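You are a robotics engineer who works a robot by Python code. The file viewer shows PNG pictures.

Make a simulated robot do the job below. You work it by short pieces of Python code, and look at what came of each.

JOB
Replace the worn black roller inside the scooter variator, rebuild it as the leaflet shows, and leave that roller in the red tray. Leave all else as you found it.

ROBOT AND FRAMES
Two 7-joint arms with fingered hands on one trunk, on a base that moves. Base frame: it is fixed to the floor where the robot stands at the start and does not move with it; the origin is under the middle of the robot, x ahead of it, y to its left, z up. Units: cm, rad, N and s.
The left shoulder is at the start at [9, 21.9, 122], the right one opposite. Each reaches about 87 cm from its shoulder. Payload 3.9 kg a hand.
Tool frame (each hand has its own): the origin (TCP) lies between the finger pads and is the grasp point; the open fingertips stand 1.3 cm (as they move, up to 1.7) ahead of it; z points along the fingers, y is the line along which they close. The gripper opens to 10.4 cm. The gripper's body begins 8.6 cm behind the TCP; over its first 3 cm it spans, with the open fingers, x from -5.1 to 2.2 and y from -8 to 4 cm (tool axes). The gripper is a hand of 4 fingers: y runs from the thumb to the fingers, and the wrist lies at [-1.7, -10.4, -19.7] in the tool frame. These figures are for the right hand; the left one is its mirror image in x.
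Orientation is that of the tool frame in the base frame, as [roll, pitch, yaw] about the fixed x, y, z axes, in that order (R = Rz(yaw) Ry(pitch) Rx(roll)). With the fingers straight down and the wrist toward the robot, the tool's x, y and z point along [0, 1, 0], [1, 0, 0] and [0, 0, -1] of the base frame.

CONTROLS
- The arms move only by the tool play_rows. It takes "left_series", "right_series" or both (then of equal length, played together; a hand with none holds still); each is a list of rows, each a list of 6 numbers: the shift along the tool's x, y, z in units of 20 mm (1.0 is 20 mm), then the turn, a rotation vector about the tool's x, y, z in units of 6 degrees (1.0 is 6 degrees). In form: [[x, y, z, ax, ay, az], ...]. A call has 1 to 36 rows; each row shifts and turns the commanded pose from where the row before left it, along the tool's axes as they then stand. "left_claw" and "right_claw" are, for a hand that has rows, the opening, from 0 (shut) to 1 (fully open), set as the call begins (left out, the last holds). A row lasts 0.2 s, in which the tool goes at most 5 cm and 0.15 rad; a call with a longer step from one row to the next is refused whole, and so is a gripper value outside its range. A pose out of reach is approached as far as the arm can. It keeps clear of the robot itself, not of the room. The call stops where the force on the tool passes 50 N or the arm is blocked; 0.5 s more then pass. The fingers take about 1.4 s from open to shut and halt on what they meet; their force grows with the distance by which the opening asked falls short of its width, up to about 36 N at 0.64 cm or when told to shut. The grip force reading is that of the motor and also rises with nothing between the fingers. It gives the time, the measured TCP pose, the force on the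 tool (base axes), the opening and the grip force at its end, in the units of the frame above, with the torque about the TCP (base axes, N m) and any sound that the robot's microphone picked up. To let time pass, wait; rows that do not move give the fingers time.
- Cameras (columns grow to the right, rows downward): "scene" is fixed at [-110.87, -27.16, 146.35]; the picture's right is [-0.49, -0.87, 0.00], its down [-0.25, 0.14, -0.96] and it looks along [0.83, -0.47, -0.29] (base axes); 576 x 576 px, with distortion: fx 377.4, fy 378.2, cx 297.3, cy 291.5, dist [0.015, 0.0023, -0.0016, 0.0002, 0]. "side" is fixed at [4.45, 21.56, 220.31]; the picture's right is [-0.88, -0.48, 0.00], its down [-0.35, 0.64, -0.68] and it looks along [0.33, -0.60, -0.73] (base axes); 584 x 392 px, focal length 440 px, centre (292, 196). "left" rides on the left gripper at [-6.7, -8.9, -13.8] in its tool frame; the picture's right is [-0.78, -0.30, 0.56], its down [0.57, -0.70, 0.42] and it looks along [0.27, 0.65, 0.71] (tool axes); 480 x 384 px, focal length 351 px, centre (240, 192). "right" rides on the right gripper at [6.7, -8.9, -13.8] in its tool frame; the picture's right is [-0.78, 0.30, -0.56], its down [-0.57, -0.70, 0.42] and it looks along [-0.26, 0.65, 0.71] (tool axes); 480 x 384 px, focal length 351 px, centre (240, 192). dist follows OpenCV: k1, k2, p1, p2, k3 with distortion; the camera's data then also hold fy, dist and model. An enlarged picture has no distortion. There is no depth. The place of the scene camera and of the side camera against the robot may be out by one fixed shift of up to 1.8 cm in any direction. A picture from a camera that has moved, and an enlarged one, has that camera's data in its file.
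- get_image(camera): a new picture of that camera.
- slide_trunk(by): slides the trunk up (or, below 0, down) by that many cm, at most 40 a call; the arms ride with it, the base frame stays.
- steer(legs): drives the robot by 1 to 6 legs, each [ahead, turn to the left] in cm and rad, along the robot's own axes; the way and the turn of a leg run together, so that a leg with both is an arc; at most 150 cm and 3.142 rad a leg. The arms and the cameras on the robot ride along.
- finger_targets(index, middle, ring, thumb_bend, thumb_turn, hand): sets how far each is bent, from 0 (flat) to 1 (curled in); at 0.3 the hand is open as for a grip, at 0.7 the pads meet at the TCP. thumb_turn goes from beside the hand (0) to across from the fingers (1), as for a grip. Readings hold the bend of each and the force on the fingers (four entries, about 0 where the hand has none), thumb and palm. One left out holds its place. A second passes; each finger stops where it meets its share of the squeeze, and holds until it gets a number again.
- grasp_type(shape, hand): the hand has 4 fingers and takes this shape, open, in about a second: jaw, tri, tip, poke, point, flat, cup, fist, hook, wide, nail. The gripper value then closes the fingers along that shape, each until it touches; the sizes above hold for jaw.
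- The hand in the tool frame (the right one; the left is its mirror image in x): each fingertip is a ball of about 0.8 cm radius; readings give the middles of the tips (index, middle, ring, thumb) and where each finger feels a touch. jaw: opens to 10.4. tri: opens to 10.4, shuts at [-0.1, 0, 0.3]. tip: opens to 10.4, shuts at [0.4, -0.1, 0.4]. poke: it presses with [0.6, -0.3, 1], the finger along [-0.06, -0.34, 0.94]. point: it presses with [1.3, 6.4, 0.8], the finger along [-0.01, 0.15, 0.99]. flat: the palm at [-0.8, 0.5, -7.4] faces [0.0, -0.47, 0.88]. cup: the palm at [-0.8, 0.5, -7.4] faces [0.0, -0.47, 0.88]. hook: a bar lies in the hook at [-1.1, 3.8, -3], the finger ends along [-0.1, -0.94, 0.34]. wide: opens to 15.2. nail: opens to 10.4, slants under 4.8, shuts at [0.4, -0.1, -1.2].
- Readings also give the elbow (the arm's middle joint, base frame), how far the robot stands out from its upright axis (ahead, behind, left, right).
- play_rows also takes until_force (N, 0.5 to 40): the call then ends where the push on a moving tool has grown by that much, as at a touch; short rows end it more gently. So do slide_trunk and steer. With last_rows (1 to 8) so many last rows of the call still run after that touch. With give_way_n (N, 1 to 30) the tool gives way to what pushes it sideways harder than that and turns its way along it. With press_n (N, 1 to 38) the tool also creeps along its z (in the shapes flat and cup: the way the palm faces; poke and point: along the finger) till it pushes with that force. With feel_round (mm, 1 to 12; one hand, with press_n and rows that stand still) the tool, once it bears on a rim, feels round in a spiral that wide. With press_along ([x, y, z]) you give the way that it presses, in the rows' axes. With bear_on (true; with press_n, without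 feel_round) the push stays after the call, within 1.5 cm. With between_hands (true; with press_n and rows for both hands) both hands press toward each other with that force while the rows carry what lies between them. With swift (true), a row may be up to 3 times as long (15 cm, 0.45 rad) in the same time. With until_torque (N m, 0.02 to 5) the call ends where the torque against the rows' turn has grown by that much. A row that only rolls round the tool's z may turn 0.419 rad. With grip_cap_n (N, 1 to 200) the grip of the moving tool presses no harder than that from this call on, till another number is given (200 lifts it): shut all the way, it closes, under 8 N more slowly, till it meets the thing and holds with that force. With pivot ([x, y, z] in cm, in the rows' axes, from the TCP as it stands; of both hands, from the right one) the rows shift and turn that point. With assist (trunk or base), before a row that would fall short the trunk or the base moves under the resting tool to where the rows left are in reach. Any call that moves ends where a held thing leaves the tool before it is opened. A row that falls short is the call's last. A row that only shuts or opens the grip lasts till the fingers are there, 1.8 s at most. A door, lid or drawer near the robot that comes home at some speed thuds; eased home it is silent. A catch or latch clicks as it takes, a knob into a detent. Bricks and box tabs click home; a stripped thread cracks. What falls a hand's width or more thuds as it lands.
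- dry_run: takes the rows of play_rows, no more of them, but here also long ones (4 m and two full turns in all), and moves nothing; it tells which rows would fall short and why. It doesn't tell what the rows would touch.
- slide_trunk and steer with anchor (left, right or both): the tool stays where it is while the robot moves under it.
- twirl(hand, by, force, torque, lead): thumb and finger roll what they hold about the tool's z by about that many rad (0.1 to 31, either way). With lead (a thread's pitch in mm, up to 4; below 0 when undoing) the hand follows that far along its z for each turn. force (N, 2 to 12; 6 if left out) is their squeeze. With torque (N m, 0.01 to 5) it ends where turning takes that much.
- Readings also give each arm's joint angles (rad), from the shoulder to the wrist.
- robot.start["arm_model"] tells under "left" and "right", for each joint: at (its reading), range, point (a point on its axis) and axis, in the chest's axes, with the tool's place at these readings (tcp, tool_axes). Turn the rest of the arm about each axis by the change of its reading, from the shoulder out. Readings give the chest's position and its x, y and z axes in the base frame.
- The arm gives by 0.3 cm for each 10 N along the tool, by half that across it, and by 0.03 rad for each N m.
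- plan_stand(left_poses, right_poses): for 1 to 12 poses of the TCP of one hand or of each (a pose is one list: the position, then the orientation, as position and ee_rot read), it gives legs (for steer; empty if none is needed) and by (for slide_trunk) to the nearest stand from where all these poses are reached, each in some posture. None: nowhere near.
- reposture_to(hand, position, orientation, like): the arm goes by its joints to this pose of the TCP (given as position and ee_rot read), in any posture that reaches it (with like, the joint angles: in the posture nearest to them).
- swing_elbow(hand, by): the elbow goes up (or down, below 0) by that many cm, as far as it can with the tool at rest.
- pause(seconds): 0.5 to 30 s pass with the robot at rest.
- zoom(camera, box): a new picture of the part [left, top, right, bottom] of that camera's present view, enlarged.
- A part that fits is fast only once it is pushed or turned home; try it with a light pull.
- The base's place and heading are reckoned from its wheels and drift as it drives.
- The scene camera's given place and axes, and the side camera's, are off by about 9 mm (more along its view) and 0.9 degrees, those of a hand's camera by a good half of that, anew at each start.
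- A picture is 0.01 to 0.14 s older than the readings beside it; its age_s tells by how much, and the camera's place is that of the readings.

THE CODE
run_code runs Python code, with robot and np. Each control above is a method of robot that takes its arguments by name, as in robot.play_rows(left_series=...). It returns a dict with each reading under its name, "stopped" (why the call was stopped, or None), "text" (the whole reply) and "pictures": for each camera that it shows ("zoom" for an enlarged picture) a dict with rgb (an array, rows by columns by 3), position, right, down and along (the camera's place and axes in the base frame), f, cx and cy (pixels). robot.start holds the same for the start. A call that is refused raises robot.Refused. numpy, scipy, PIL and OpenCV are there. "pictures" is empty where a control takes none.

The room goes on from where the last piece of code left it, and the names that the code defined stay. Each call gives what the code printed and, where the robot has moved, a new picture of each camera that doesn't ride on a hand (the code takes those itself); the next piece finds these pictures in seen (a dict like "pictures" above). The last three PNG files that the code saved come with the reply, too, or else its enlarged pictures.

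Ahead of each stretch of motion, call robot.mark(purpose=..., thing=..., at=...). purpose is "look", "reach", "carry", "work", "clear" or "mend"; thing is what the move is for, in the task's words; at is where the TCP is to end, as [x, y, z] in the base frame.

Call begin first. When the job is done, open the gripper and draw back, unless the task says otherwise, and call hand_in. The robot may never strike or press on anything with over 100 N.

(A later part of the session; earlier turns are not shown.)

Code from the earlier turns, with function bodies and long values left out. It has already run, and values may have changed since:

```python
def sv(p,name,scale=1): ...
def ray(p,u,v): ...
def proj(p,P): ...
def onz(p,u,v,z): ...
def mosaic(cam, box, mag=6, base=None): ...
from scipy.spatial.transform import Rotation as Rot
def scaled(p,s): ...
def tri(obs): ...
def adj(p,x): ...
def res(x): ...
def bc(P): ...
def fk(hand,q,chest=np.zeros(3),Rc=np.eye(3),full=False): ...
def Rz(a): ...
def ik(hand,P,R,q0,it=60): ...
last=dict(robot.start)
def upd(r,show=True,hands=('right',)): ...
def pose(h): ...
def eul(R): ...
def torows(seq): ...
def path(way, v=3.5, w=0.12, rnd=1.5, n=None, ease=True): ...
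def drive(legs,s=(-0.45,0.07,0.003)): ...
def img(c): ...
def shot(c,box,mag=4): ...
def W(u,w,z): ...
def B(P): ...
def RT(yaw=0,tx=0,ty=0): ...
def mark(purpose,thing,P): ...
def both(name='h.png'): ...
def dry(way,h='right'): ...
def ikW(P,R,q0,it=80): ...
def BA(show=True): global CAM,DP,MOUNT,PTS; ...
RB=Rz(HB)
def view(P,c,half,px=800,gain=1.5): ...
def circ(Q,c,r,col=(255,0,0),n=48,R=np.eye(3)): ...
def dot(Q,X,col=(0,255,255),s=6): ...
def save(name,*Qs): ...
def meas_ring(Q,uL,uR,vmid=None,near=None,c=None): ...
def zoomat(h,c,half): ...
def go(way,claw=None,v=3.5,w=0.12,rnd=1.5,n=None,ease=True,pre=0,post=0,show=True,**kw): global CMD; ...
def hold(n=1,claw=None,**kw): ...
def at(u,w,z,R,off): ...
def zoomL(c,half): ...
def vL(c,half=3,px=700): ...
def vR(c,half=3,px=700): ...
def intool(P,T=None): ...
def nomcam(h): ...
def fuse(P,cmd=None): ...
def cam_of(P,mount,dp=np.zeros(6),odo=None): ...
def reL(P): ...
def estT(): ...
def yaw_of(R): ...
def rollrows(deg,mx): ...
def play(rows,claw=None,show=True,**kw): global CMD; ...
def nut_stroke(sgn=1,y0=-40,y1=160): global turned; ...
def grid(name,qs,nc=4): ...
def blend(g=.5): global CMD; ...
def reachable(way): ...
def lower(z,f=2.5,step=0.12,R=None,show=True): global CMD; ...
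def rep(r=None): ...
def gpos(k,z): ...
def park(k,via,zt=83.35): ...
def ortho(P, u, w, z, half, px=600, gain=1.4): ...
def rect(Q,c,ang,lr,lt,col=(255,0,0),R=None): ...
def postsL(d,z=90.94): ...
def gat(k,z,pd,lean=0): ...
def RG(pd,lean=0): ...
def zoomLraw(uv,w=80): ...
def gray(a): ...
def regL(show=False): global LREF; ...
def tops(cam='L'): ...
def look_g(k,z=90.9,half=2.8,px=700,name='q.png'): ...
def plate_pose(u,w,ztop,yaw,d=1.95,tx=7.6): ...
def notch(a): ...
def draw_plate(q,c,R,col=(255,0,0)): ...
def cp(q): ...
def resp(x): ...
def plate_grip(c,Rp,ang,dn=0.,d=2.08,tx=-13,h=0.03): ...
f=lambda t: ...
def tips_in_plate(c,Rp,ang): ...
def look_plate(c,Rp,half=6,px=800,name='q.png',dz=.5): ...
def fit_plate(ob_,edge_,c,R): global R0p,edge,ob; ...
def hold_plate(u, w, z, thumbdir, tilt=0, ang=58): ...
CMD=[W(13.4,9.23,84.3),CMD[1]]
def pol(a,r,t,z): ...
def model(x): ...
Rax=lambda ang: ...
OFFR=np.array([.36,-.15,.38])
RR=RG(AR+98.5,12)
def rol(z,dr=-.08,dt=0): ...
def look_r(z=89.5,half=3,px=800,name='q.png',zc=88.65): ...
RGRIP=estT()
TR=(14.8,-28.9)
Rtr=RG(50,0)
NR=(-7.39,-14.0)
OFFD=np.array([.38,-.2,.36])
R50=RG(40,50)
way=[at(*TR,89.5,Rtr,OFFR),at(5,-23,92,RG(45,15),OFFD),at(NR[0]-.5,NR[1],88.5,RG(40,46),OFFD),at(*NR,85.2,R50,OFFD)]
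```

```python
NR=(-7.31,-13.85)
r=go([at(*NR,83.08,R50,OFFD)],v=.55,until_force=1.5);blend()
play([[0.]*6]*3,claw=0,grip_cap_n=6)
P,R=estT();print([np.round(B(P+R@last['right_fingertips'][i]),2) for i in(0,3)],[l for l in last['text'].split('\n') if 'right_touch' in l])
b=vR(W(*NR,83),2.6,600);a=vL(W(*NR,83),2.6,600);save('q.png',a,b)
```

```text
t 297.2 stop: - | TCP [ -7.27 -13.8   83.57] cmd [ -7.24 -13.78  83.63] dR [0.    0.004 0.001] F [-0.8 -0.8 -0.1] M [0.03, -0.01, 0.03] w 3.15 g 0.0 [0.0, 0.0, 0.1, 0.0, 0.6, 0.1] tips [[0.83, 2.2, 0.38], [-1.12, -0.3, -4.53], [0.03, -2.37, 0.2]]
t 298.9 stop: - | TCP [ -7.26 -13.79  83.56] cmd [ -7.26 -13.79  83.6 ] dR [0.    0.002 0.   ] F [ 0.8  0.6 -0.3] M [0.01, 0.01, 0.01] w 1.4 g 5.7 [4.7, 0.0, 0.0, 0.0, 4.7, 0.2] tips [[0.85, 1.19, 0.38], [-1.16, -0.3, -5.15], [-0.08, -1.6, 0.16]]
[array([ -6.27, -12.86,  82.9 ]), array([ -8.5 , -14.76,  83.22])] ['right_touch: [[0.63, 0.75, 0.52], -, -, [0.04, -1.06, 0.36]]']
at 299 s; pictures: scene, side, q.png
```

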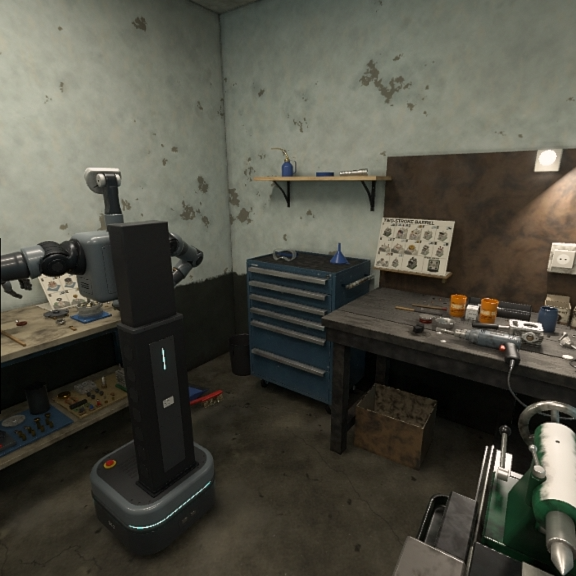

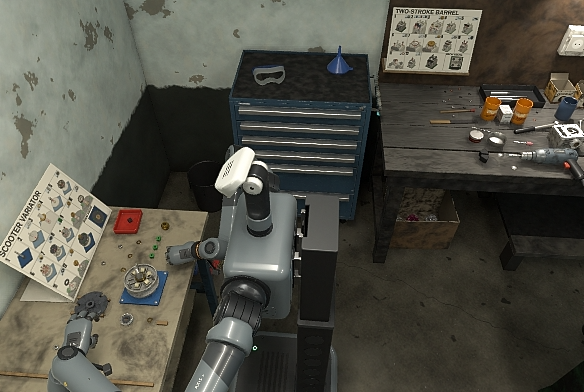

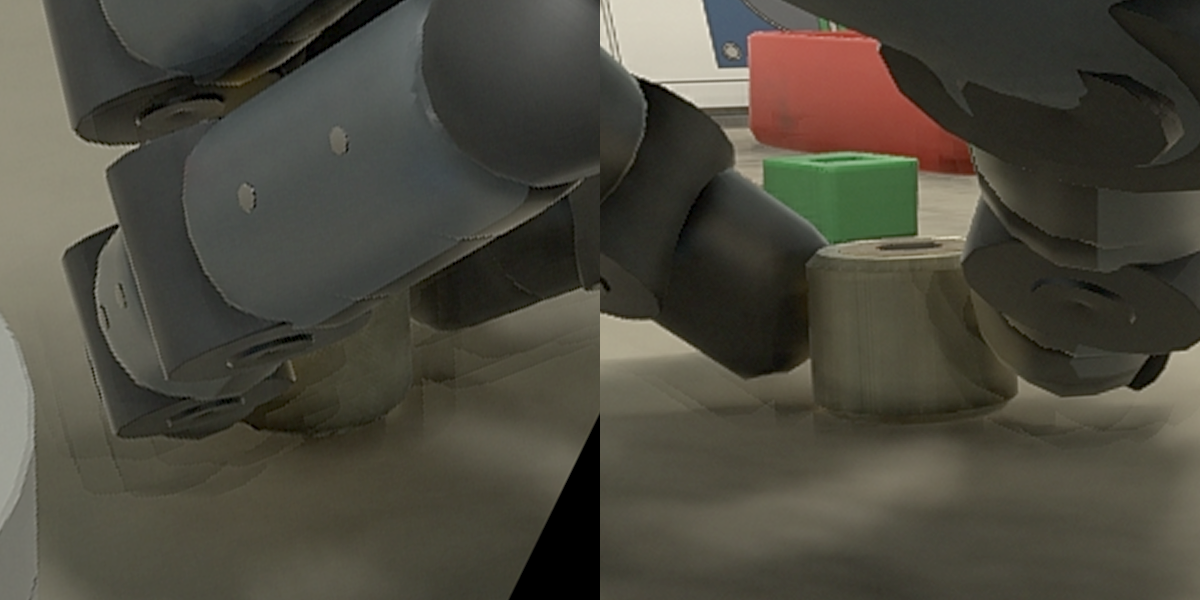

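```python
NR2=(-7.9,-14.6);Rm28=RG(40,-30)
mark('carry','new roller',at(*NR2,83.1,Rm28,OFFD)[0])
go([at(*NR,84.1,RG(40,46),OFFD),at(-7.6,-14.2,84.5,RG(40,10),OFFD),at(*NR2,84.1,RG(40,-27),OFFD),at(*NR2,83.6,Rm28,OFFD)],v=1,w=.11,rnd=.5);blend(.7)
regL();b=vR(W(*NR2,83.4),2.6,600);a=vL(W(*NR2,83.4),2.6,600);save('q.png',a,b)
P,R=estT();print([np.round(B(P+R@last['right_fingertips'][i]),2) for i in(0,3)],[l for l in last['text'].split('\n') if 'right_touch' in l])
```

```text
t 302.6 stop: - | TCP [ -7.36 -15.    83.7 ] cmd [ -7.47 -14.95  83.71] dR [ 0.003 -0.006 -0.003] F [ 0.1  0.9 -0.8] M [0.01, 0.01, 0.01] w 1.12 g 5.5 [5.1, 0.0, 0.0, 0.1, 5.0, 0.0] tips [[0.81, 1.17, 0.52], [-1.14, -0.25, -5.73], [-0.02, -1.72, 0.29]]
[array([ -6.78, -13.61,  83.53]), array([ -8.95, -15.7 ,  83.62])] ['right_touch: [[0.57, 0.67, 0.48], -, -, [0.13, -1.0, 0.39]]']
at 303 s; pictures: scene, side, q.png
```

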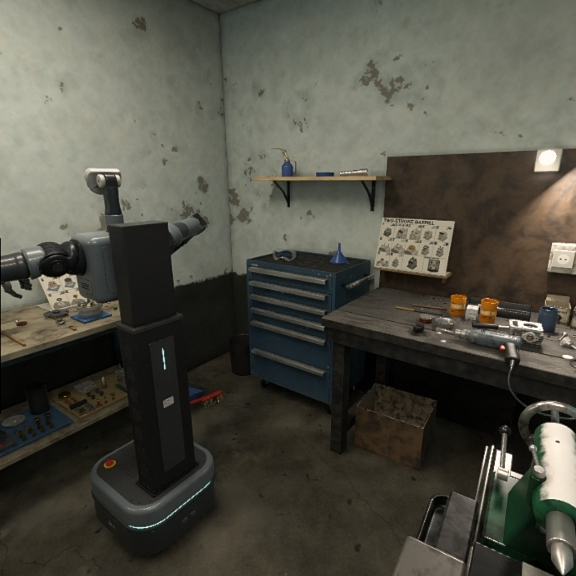

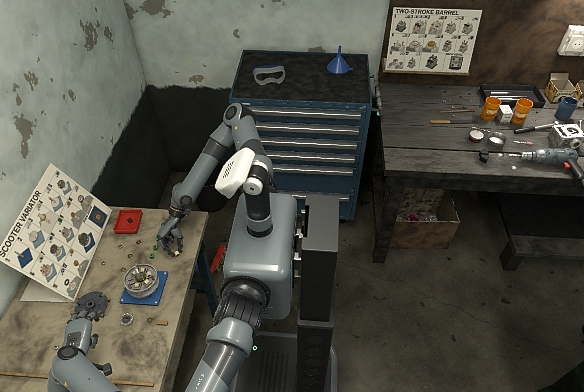

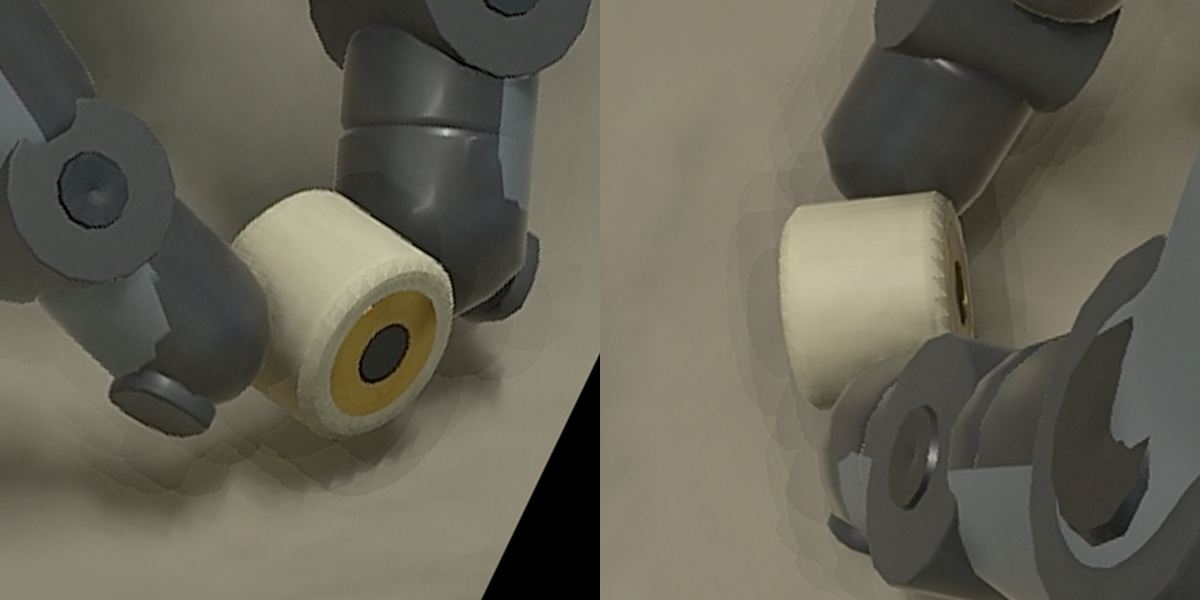

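```python
lower(CMD[0][2]-0.8,f=1.5,step=0.1)
play([[0.]*6]*3,claw=0.26)
regL();RB_=vR(W(*NR2,83),2.6,700);LB_=vL(W(*NR2,83),2.6,700);save('q.png',LB_,RB_)
```

```text
t 304.4 stop: stopped in row 6 (right hand): the force on the tool changed by as much as  | TCP [ -7.41 -15.    83.31] cmd [ -7.39 -14.99  83.31] dR [-0.002  0.    -0.   ] F [-0.3 -1.   0.6] M [0.01, 0.02, 0.01] w 1.12 g 5.8 [5.5, 0.1, 0.0, 0.0, 5.5, 0.2] tips [[0.81, 1.17, 0.52], [-1.14, -0.25, -5.73], [-0.02, -1.72, 0.29]]
t 306.0 stop: - | TCP [ -7.55 -15.12  83.32] cmd [ -7.39 -14.99  83.31] dR [-0.002 -0.     0.001] F [-0.2 -0.4 -1. ] M [0.0, -0.03, -0.03] w 2.54 g 0.1 [0.1, 0.0, 0.0, 0.0, 0.1, 0.0] tips [[0.91, 1.99, 0.45], [-1.03, -0.3, -4.58], [0.01, -2.31, 0.33]]
at 306 s; pictures: scene, side, q.png
```

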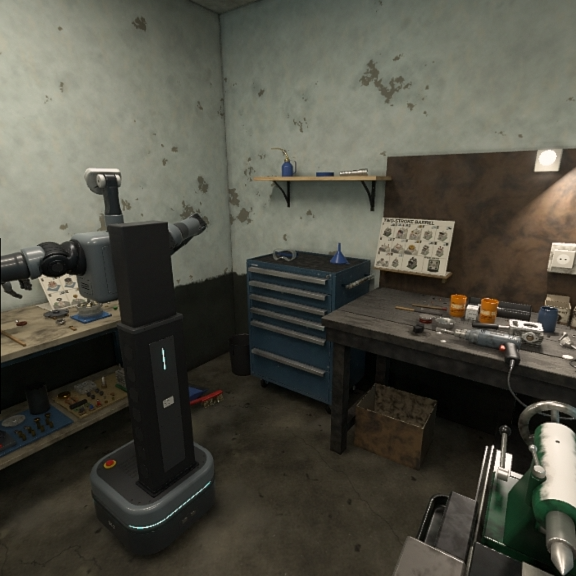

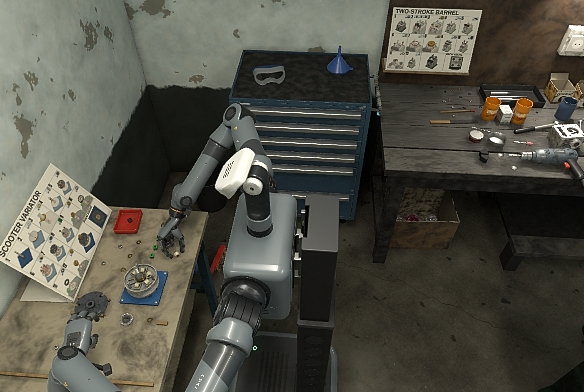

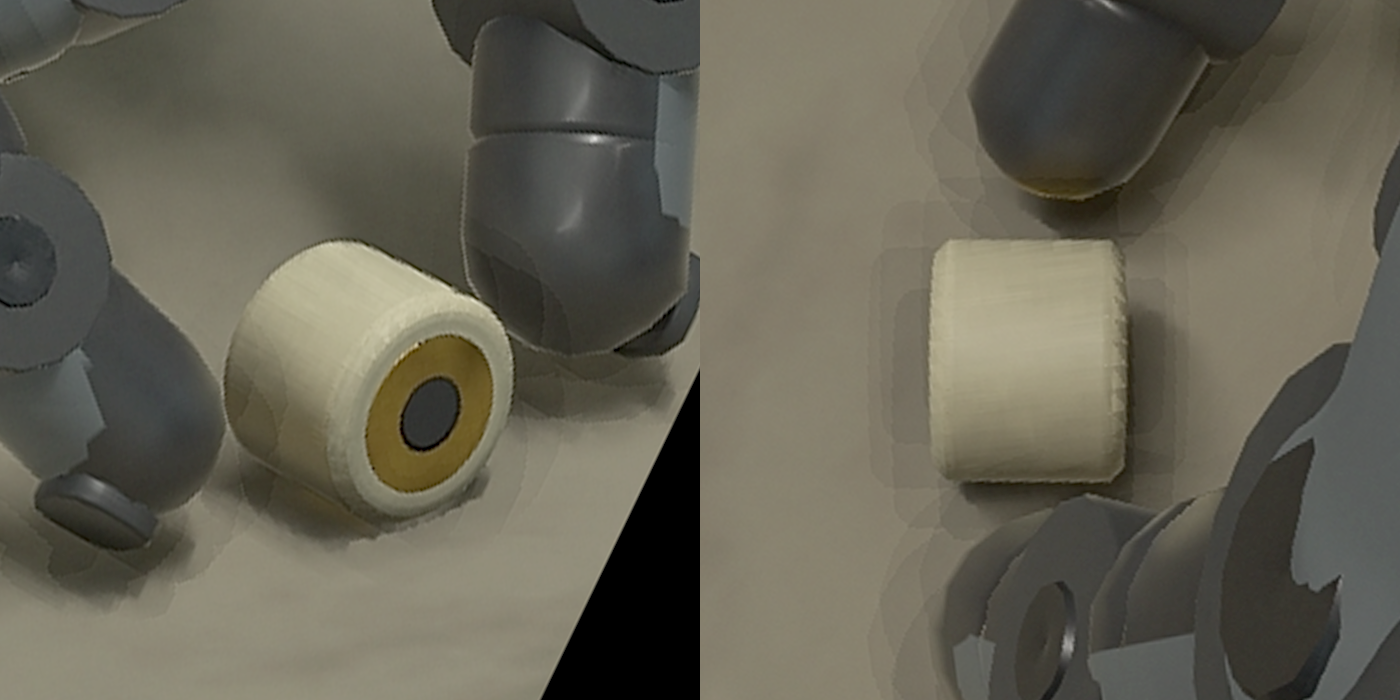

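```python
def draw_roller(q,c,ax,col=(0,255,0)):
    x=np.cross(ax,[0,0,1.]);x/=np.linalg.norm(x);R=np.c_[x,np.cross(ax,x),ax]
    for t in(-1,1):circ(q,c+ax*t*.6,.9,col,n=24,R=R);circ(q,c+ax*t*.7,.25,(255,0,0),n=10,R=R)
Cr=onz(RB_,329,360,82.9);azv=np.degrees(np.arctan2(*(RB.T@RB_['along'])[[1,0]]));print(B(Cr),azv)
phi=azv+90;ax=RB@[np.cos(np.radians(phi)),np.sin(np.radians(phi)),0]
print('from left',B(onz(LB_,431,414,82.9)-.7*ax))
a=cp(LB_);b=cp(RB_)
for q in(a,b):draw_roller(q,Cr,ax)
save('p.png',a,b)
OFFE=np.array([.37,-.12,.34]);LEAN=20
def rgrip(C,phi,dz=0):
    R=RG(phi-3.5,LEAN);side=RB@[np.cos(np.radians(phi+90)),np.sin(np.radians(phi+90)),0]
    return (C+.25*side+[0,0,.4+dz]-R@OFFE,R)
mark('reach','new roller',rgrip(Cr,phi)[0])
way=[(CMD[0]+[0,0,2.4],CMD[1]),rgrip(Cr,phi,2.6),rgrip(Cr,phi,1.8)]
if reachable(way+[rgrip(Cr,phi)]):
    go(way,v=1.5,w=.13,rnd=.6);blend(.7)
    regL();RB2=vR(Cr+[0,0,.6],2.8,700);LB2=vL(Cr+[0,0,.6],2.8,700);a=cp(LB2);b=cp(RB2);P,R=estT()
    for q in(a,b):
        draw_roller(q,Cr,ax)
        for i in(0,3):dot(q,P+R@last['right_fingertips'][i])
    save('q.png',a,b)
```

```text
[ -8.02829436 -14.50292948  82.9       ] 39.75310149921065
from left [ -8.0384884 -14.2487353  82.9      ]
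t 310.0 stop: - | TCP [ -8.01 -14.5   85.59] cmd [ -8.04 -14.5   85.55] dR [-0.007  0.002  0.001] F [-0.1  0.2 -0.2] M [0.02, -0.03, 0.02] w 2.56 g 0.1 [0.0, 0.1, 0.0, 0.0, 0.1, 0.0] tips [[0.91, 1.99, 0.45], [-1.03, -0.3, -4.58], [0.01, -2.31, 0.33]]
at 310 s; pictures: scene, side, p.png, q.png
```

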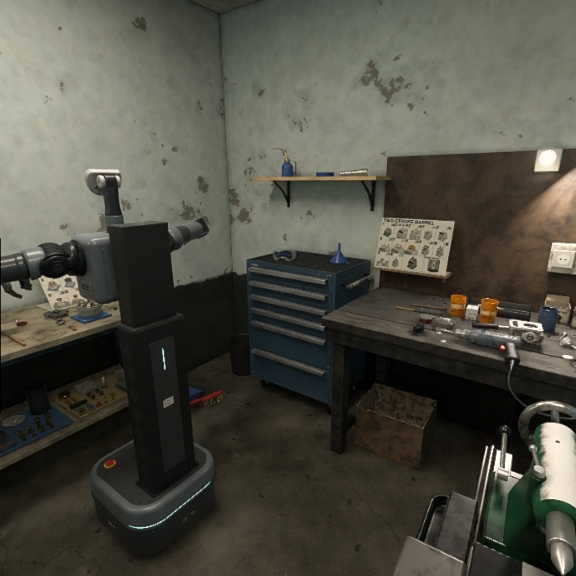

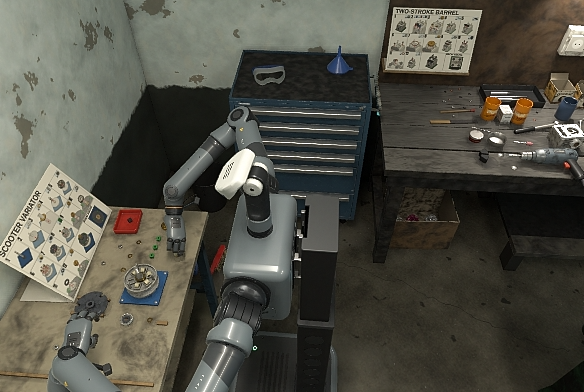

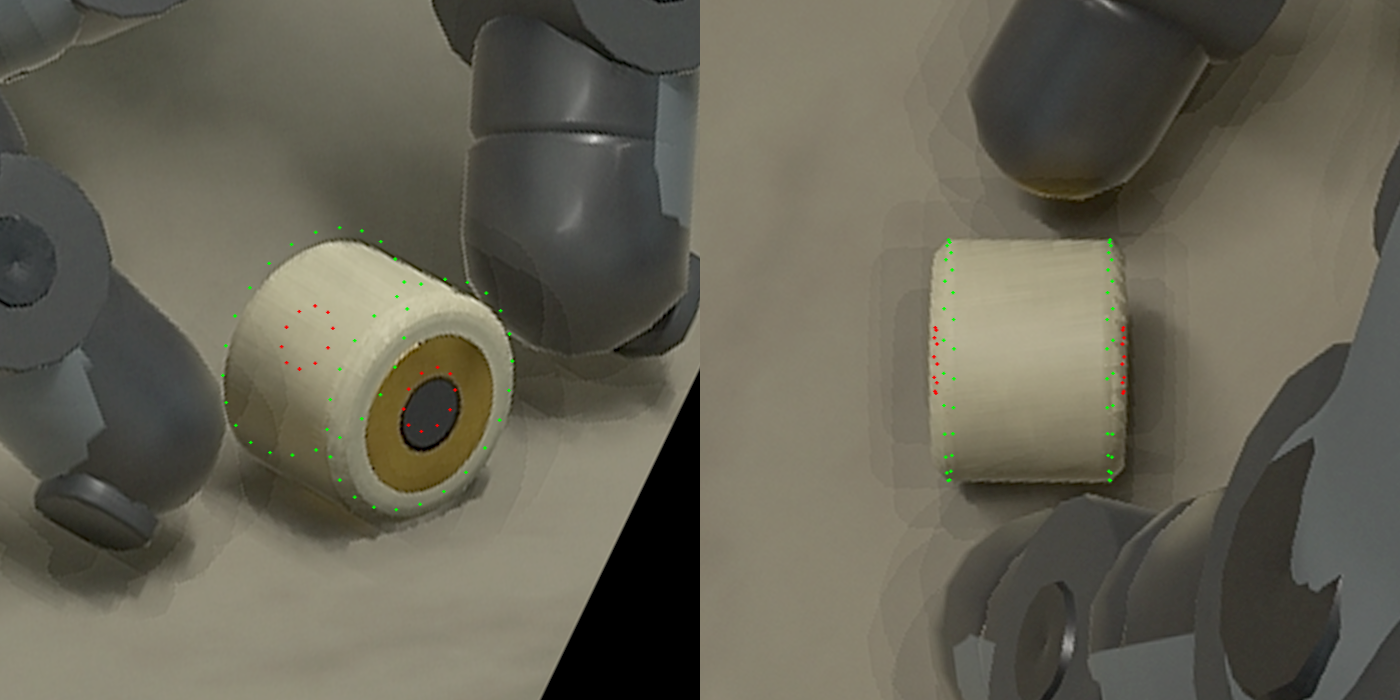

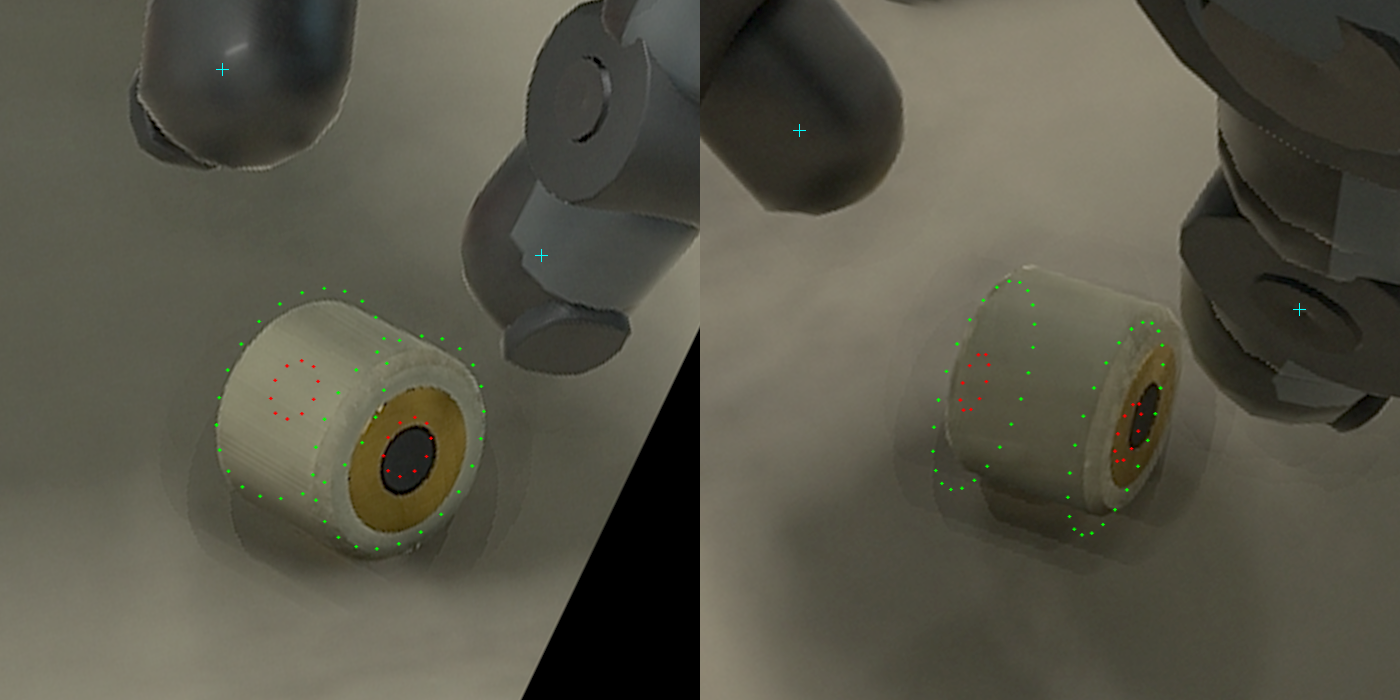

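```python
Cr2=Cr+RB@[.16,.08,.03]
go([rgrip(Cr2,phi,1.3),rgrip(Cr2,phi)],v=.6,rnd=.2,until_force=1.5,claw=0.21);blend()
play([[0.]*6]*3,claw=0,grip_cap_n=7)
P,R=estT();print([np.round(B(P+R@last['right_fingertips'][i]),2) for i in(0,3)],[l for l in last['text'].split('\n') if 'right_touch' in l])
regL();a=vL(Cr+[0,0,.3],2.4,600);b=vR(Cr+[0,0,.3],2.4,600)
for q in(a,b):draw_roller(q,Cr2,ax)
save('q.png',a,b)
```

```text
t 311.6 stop: - | TCP [ -7.96 -14.42  83.78] cmd [ -7.88 -14.42  83.78] dR [0.007 0.001 0.002] F [0.5 0.3 0.1] M [0.02, 0.01, 0.0] w 2.07 g 0.2 [0.0, 0.0, 0.0, 0.0, 0.0, 0.0] tips [[0.78, 1.8, 0.37], [-1.03, -0.3, -4.58], [0.03, -2.02, 0.35]]
t 313.3 stop: - | TCP [ -7.94 -14.43  83.8 ] cmd [ -7.92 -14.42  83.78] dR [0.003 0.    0.001] F [ 0.8 -0.3  0.3] M [0.0, 0.02, 0.02] w 1.14 g 7.4 [5.8, 0.0, 0.0, 0.0, 5.9, 0.0] tips [[0.81, 1.21, 0.44], [-1.09, -0.29, -5.28], [-0.09, -1.27, 0.21]]
[array([ -9.01, -13.51,  83.24]), array([ -7.29, -15.51,  83.52])] ['right_touch: [[0.54, 0.68, 0.41], -, -, [0.07, -0.71, 0.3]]']
at 313 s; pictures: scene, side, q.png
```

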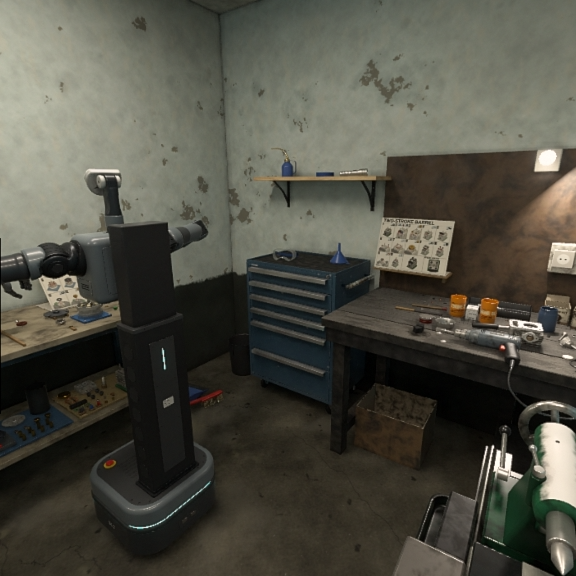

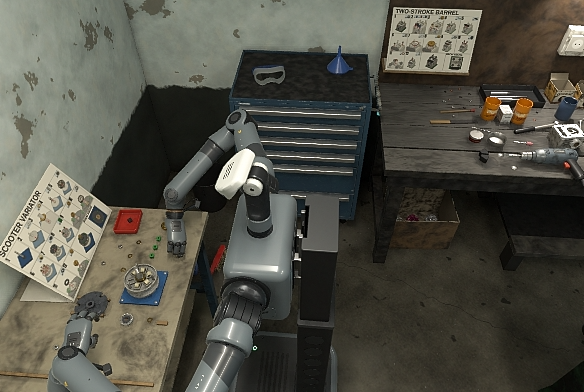

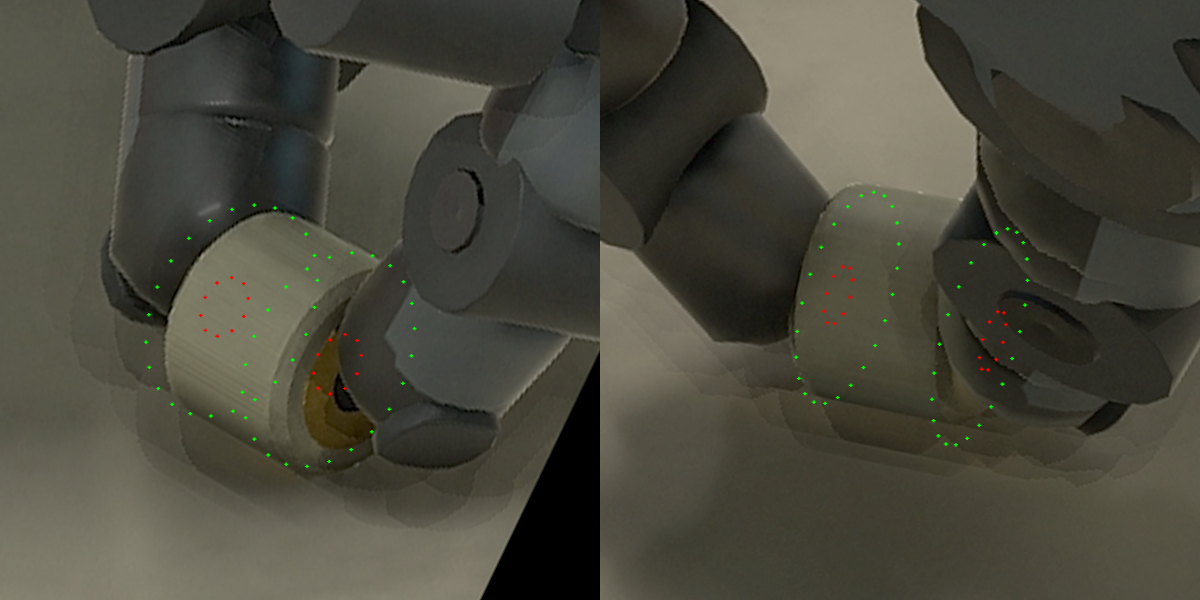

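```python
T=estT();CINH=T[1].T@(Cr2-T[0]);print(CINH)
DELTA=-1.3;AR=30+DELTA
RI=RG(AR+90-3.5,LEAN)
def rput(z,dr=0,dt=0,R=None): 
    R=RI if R is None else R
    return (pol(AR,3.075+dr,dt,z)-R@CINH,R)
mark('carry','new roller',rput(88.65)[0])
way=[(CMD[0]+[0,0,4],CMD[1]),at(-1,-9,96.5,RI,CINH),rput(97.2,.4),rput(95),rput(90.4)]
if reachable(way):
    go(way[:-1],v=3.3,rnd=1.5,show=False);blend(.5)
    go(way[-1:],v=1.2,until_force=2);blend(.6)
    a,b=look_r(89.6,2.6,px=900,zc=90.4)
```

```text
[ 0.22976704 -0.10799013  0.8391483 ]
t 318.4 stop: - | TCP [ 2.65  1.56 91.3 ] cmd [ 2.63  1.49 91.27] dR [-0.    -0.004 -0.   ] F [-0.2  0.8 -0.6] M [0.01, -0.02, 0.01] w 1.13 g 7.3 [5.9, 0.0, 0.0, 0.0, 6.1, 0.1] tips [[0.81, 1.21, 0.44], [-1.11, -0.16, -5.79], [-0.05, -1.28, 0.18]]
[[2.84, 1.48, 90.72], [2.83, -1.15, 91.04]] ['right_touch: [[0.61, 0.71, 0.37], -, -, [0.16, -0.68, 0.32]]']
at 318 s; pictures: scene, side, q.png
```

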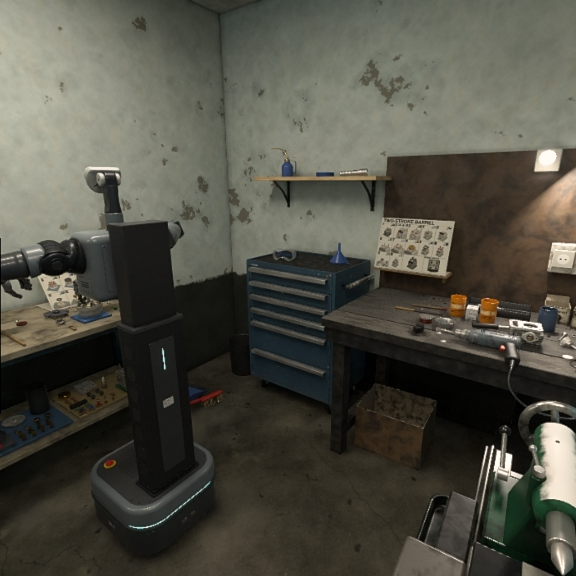

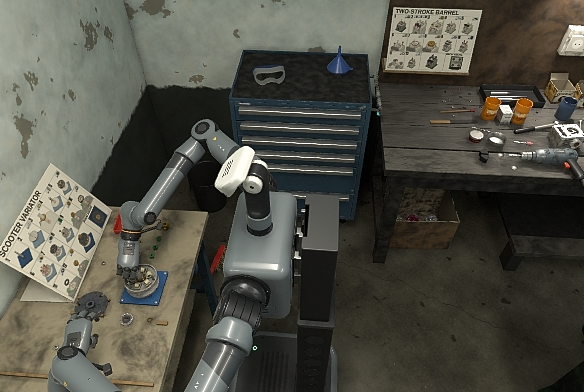

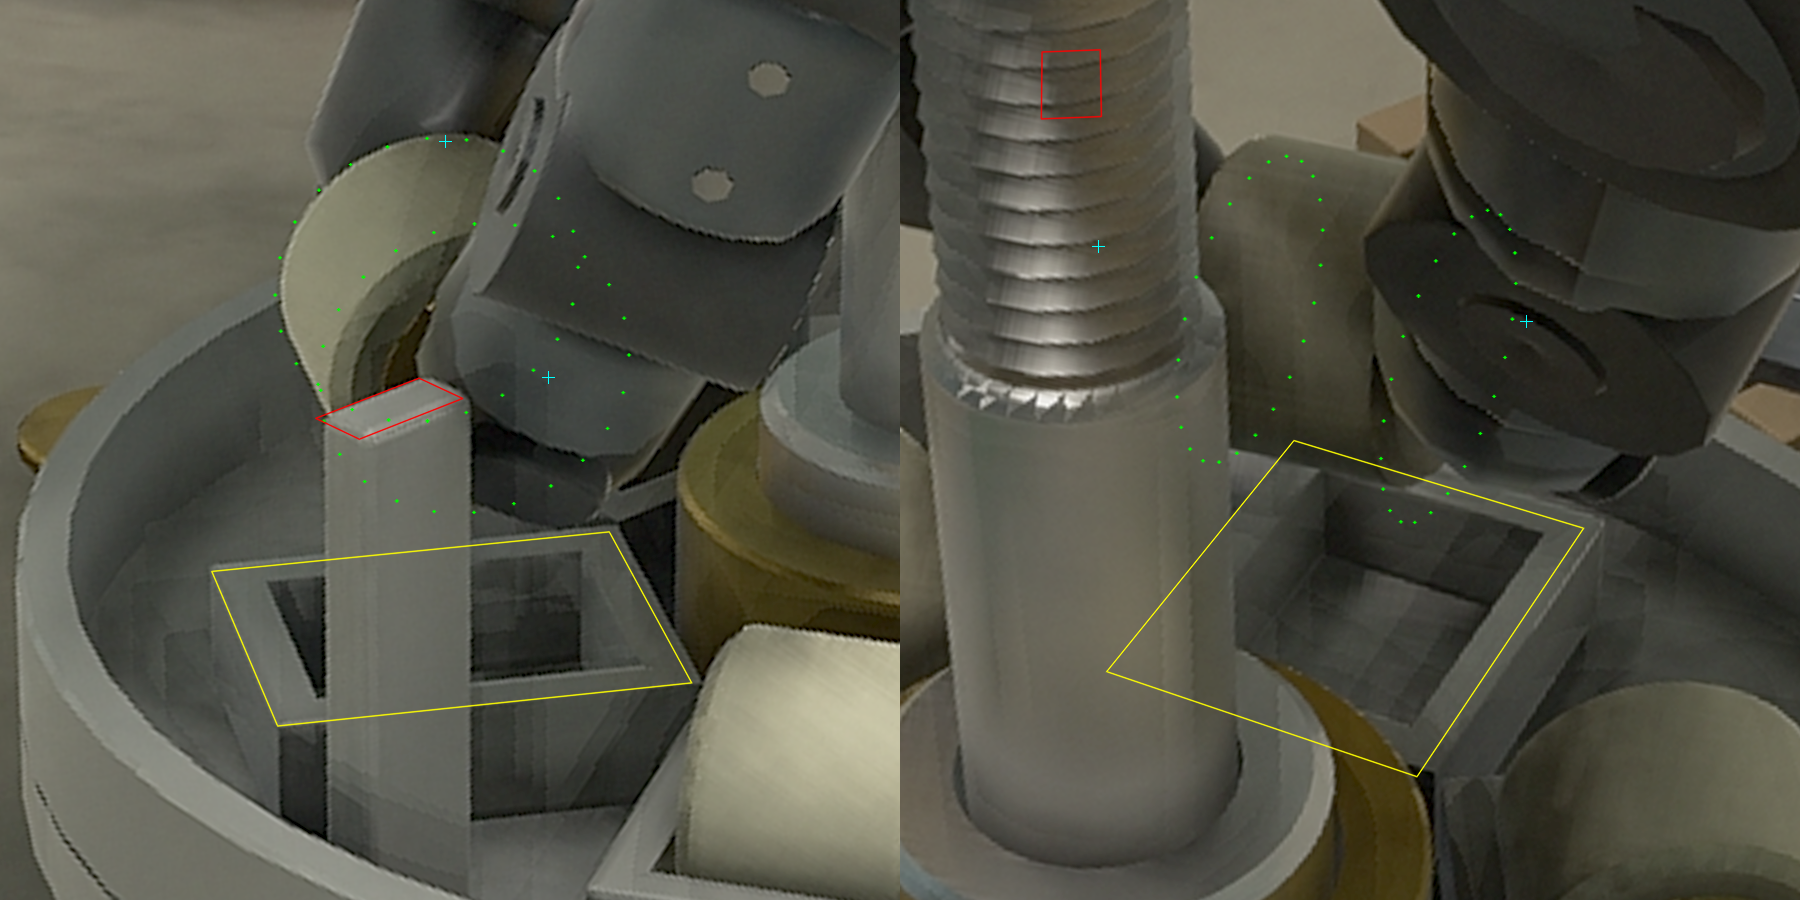

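```python
rhat=RB@[np.cos(np.radians(AR)),np.sin(np.radians(AR)),0]
RI2=Rot.from_rotvec(np.radians(5)*rhat).as_matrix()@RI
CMD=list(rput(90.4))
go([rput(89.75,0,-.12,RI2)],n=3,ease=False,until_force=1.5)
a,b=look_r(89.2,2.4,px=800,zc=89.75)
```

```text
t 319.5 stop: - | TCP [ 2.69  1.26 90.72] cmd [ 2.72  1.32 90.62] dR [ 0.     0.002 -0.002] F [-0.3 -0.7 -0.8] M [-0.04, -0.02, -0.01] w 1.13 g 6.6 [5.9, 0.0, 0.1, 0.0, 6.0, 0.1] tips [[0.81, 1.21, 0.44], [-1.11, -0.16, -5.79], [-0.05, -1.28, 0.18]]
[[2.72, 1.24, 90.27], [2.72, -1.4, 90.34]] ['right_touch: [[0.57, 0.69, 0.38], -, -, [0.16, -0.71, 0.26]]']
at 320 s; pictures: scene, side, q.png
```

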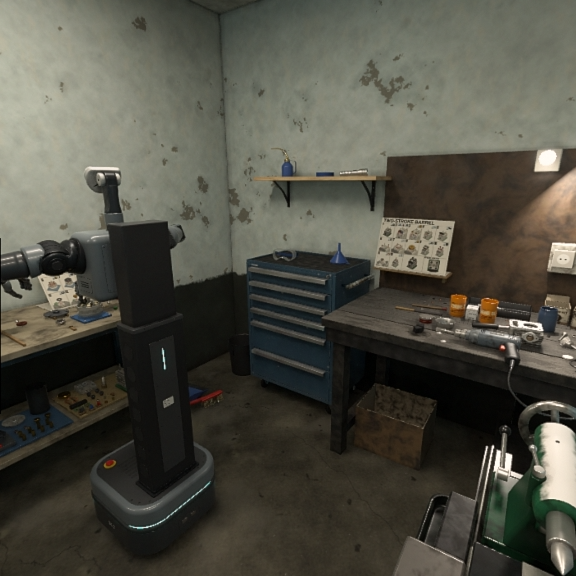

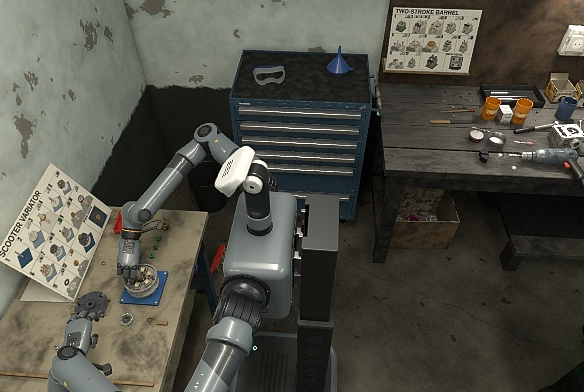

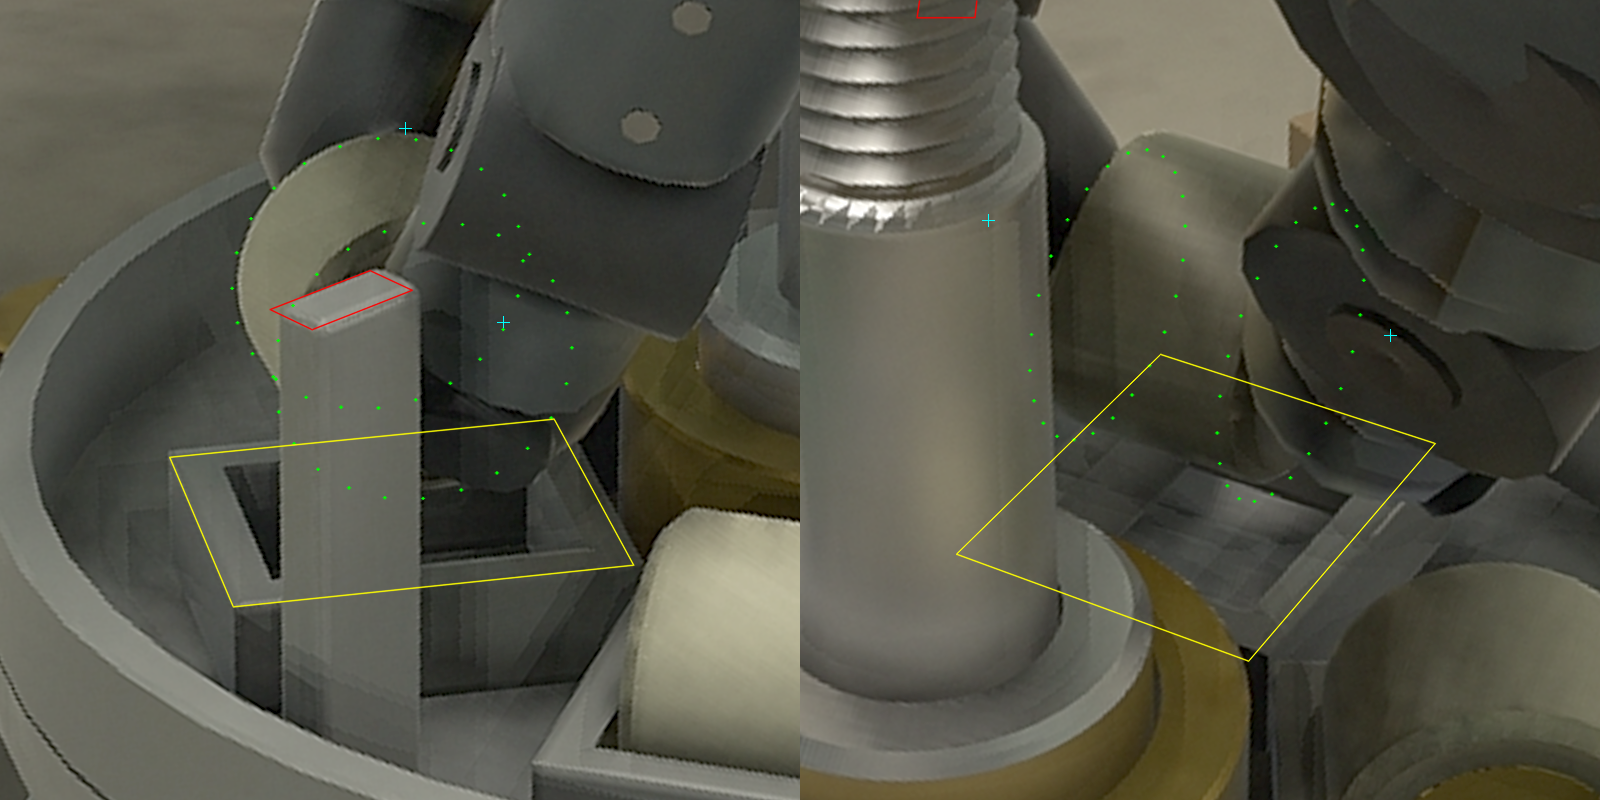

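```python
go([rput(88.55,0.02,-.14,RI2)],n=9,ease=False,until_force=1.5)
T=estT();print('roller',np.round(B(T[0]+T[1]@CINH)@Rz(AR),2))
a,b=look_r(89.0,2.4,px=700,zc=88.65)
```

```text
t 321.8 stop: stopped in row 9 (right hand): the force on the tool changed by as much as  | TCP [ 2.83  1.33 89.65] cmd [ 2.86  1.34 89.7 ] dR [-0.    -0.001  0.001] F [ 0.2  1.  -0.4] M [-0.01, -0.02, 0.01] w 1.13 g 7.0 [6.2, 0.0, 0.0, 0.1, 7.4, 0.1] tips [[0.81, 1.21, 0.44], [-1.11, -0.16, -5.79], [-0.05, -1.19, 0.18]]
roller [ 3.17 -0.16 88.78]
[[2.88, 1.24, 89.2], [2.9, -1.32, 89.29]] ['right_touch: [[0.55, 0.69, 0.36], -, -, [0.18, -0.8, 0.3]]']
at 322 s; pictures: scene, side, q.png
```

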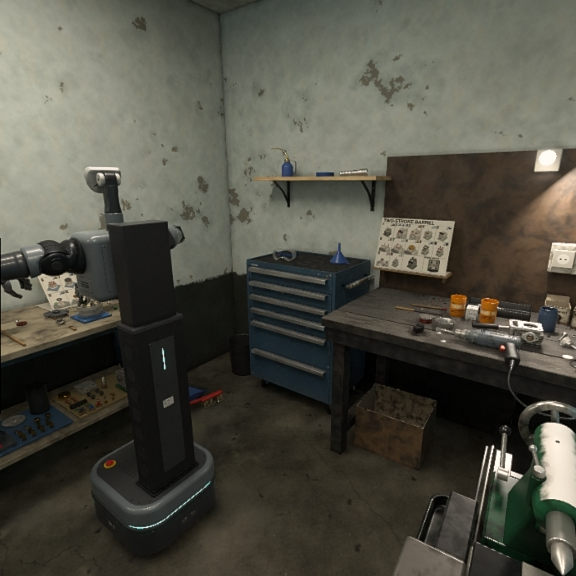

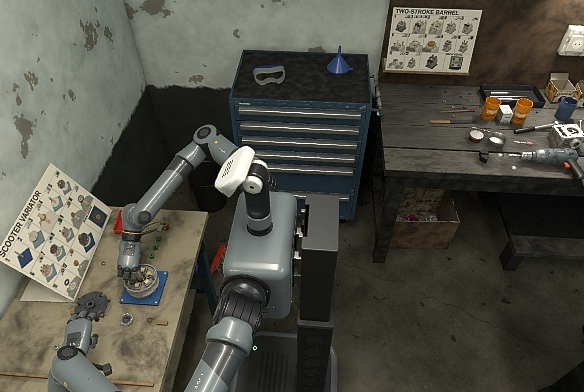

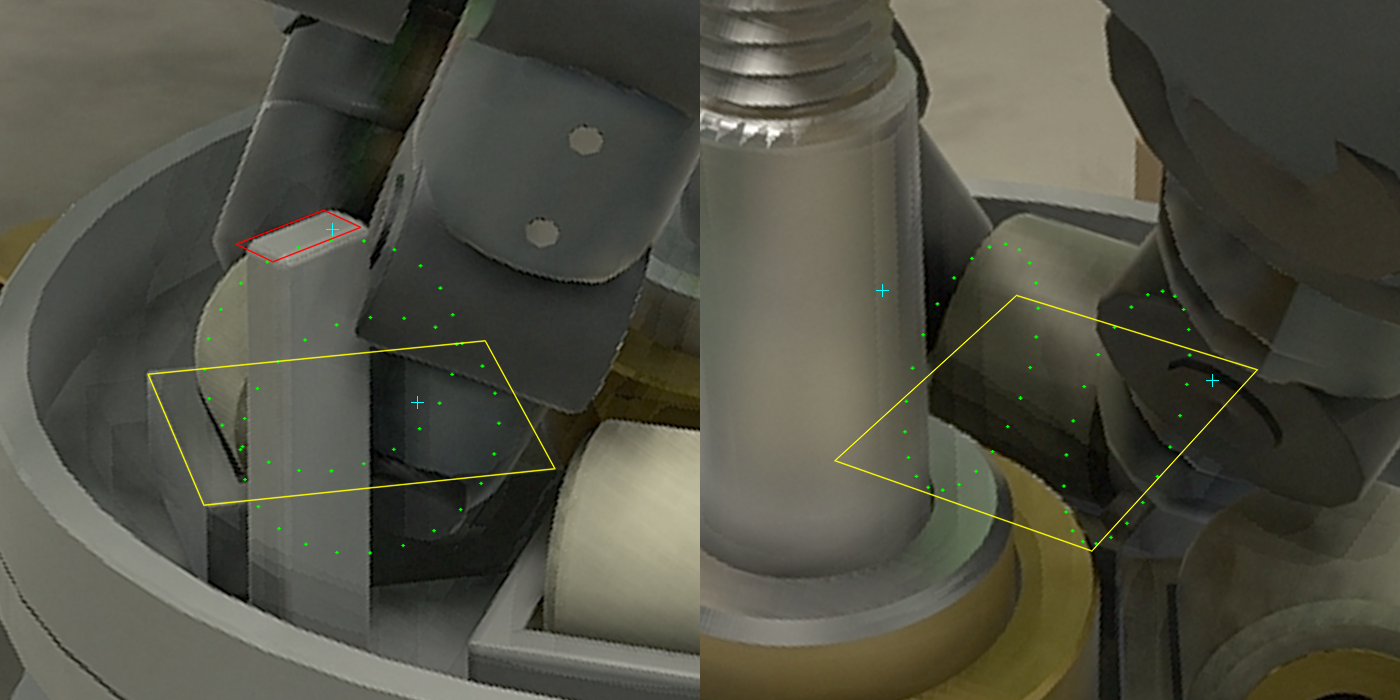

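```python
a,b=look_r()
print(last['text'])
```

```text
[[2.88, 1.24, 89.2], [2.9, -1.32, 89.29]] ['right_touch: [[0.55, 0.69, 0.36], -, -, [0.18, -0.8, 0.3]]']
time: 321.8
left_position: [82.0, -1.95, 100.38]
left_ee_rot: [2.573, -0.002, 0.74]
left_contact_force: [0.4, -0.2, -0.3]
left_moment: [0.0, 0.01, 0.01]
left_grip_width: 3.14
left_grasp_force: 0.0
left_shape: jaw
left_bend: [0.58, 0.58, 0.58, 0.58, 1.0]
left_finger forces: [0.0, 0.0, 0.1, 0.0, 0.1, 0.0]
left_fingertips: [[-0.93, 2.27, 0.41], [1.07, 2.37, 0.41], [3.22, 2.37, 0.01], [-0.02, -2.49, 0.4]]
left_joint angles: [0.405, 1.433, -0.449, 1.932, 2.531, -0.792, -1.227]
left_elbow: [35.77, 10.77, 118.05]
right_position: [92.2, -22.96, 89.7]
right_ee_rot: [2.961, 0.31, -2.53]
right_contact_force: [-0.3, 1.0, -0.4]
right_moment: [-0.01, -0.02, 0.01]
right_grip_width: 1.13
right_grasp_force: 7.0
right_shape: tip
right_bend: [0.67, 1.0, 1.0, 0.66, 1.0]
right_finger forces: [6.2, 0.0, 0.0, 0.1, 7.4, 0.1]
right_fingertips: [[0.81, 1.21, 0.44], [-1.11, -0.16, -5.79], [-3.02, -0.53, -6.42], [-0.05, -1.19, 0.18]]
right_touch: [[0.55, 0.69, 0.36], -, -, [0.18, -0.8, 0.3]]
right_joint angles: [1.157, 1.134, -1.381, 1.96, 2.004, -0.543, -1.19]
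right_elbow: [87.07, -67.93, 119.81]
right joints allow a turn about the tool's z of: [0.175, -4.014]
trunk travel left (down, up): [-66.0, 28.0]
robot x, y, heading: [43.44, -41.1, 0.442]
stands out: [57.1, 24.1, 57.0, 50.1]
chest position: [42.94, -41.19, 120.73]
chest axes: [[0.9048, 0.4258, -0.0001], [-0.4258, 0.9048, -0.0001], [0.0001, 0.0001, 1.0]]
stopped in row 9 (right hand): the force on the tool changed by as much as was asked; the commanded pose now lies on the row's line, as far along as the tool got
at 322 s; pictures: q.png
```

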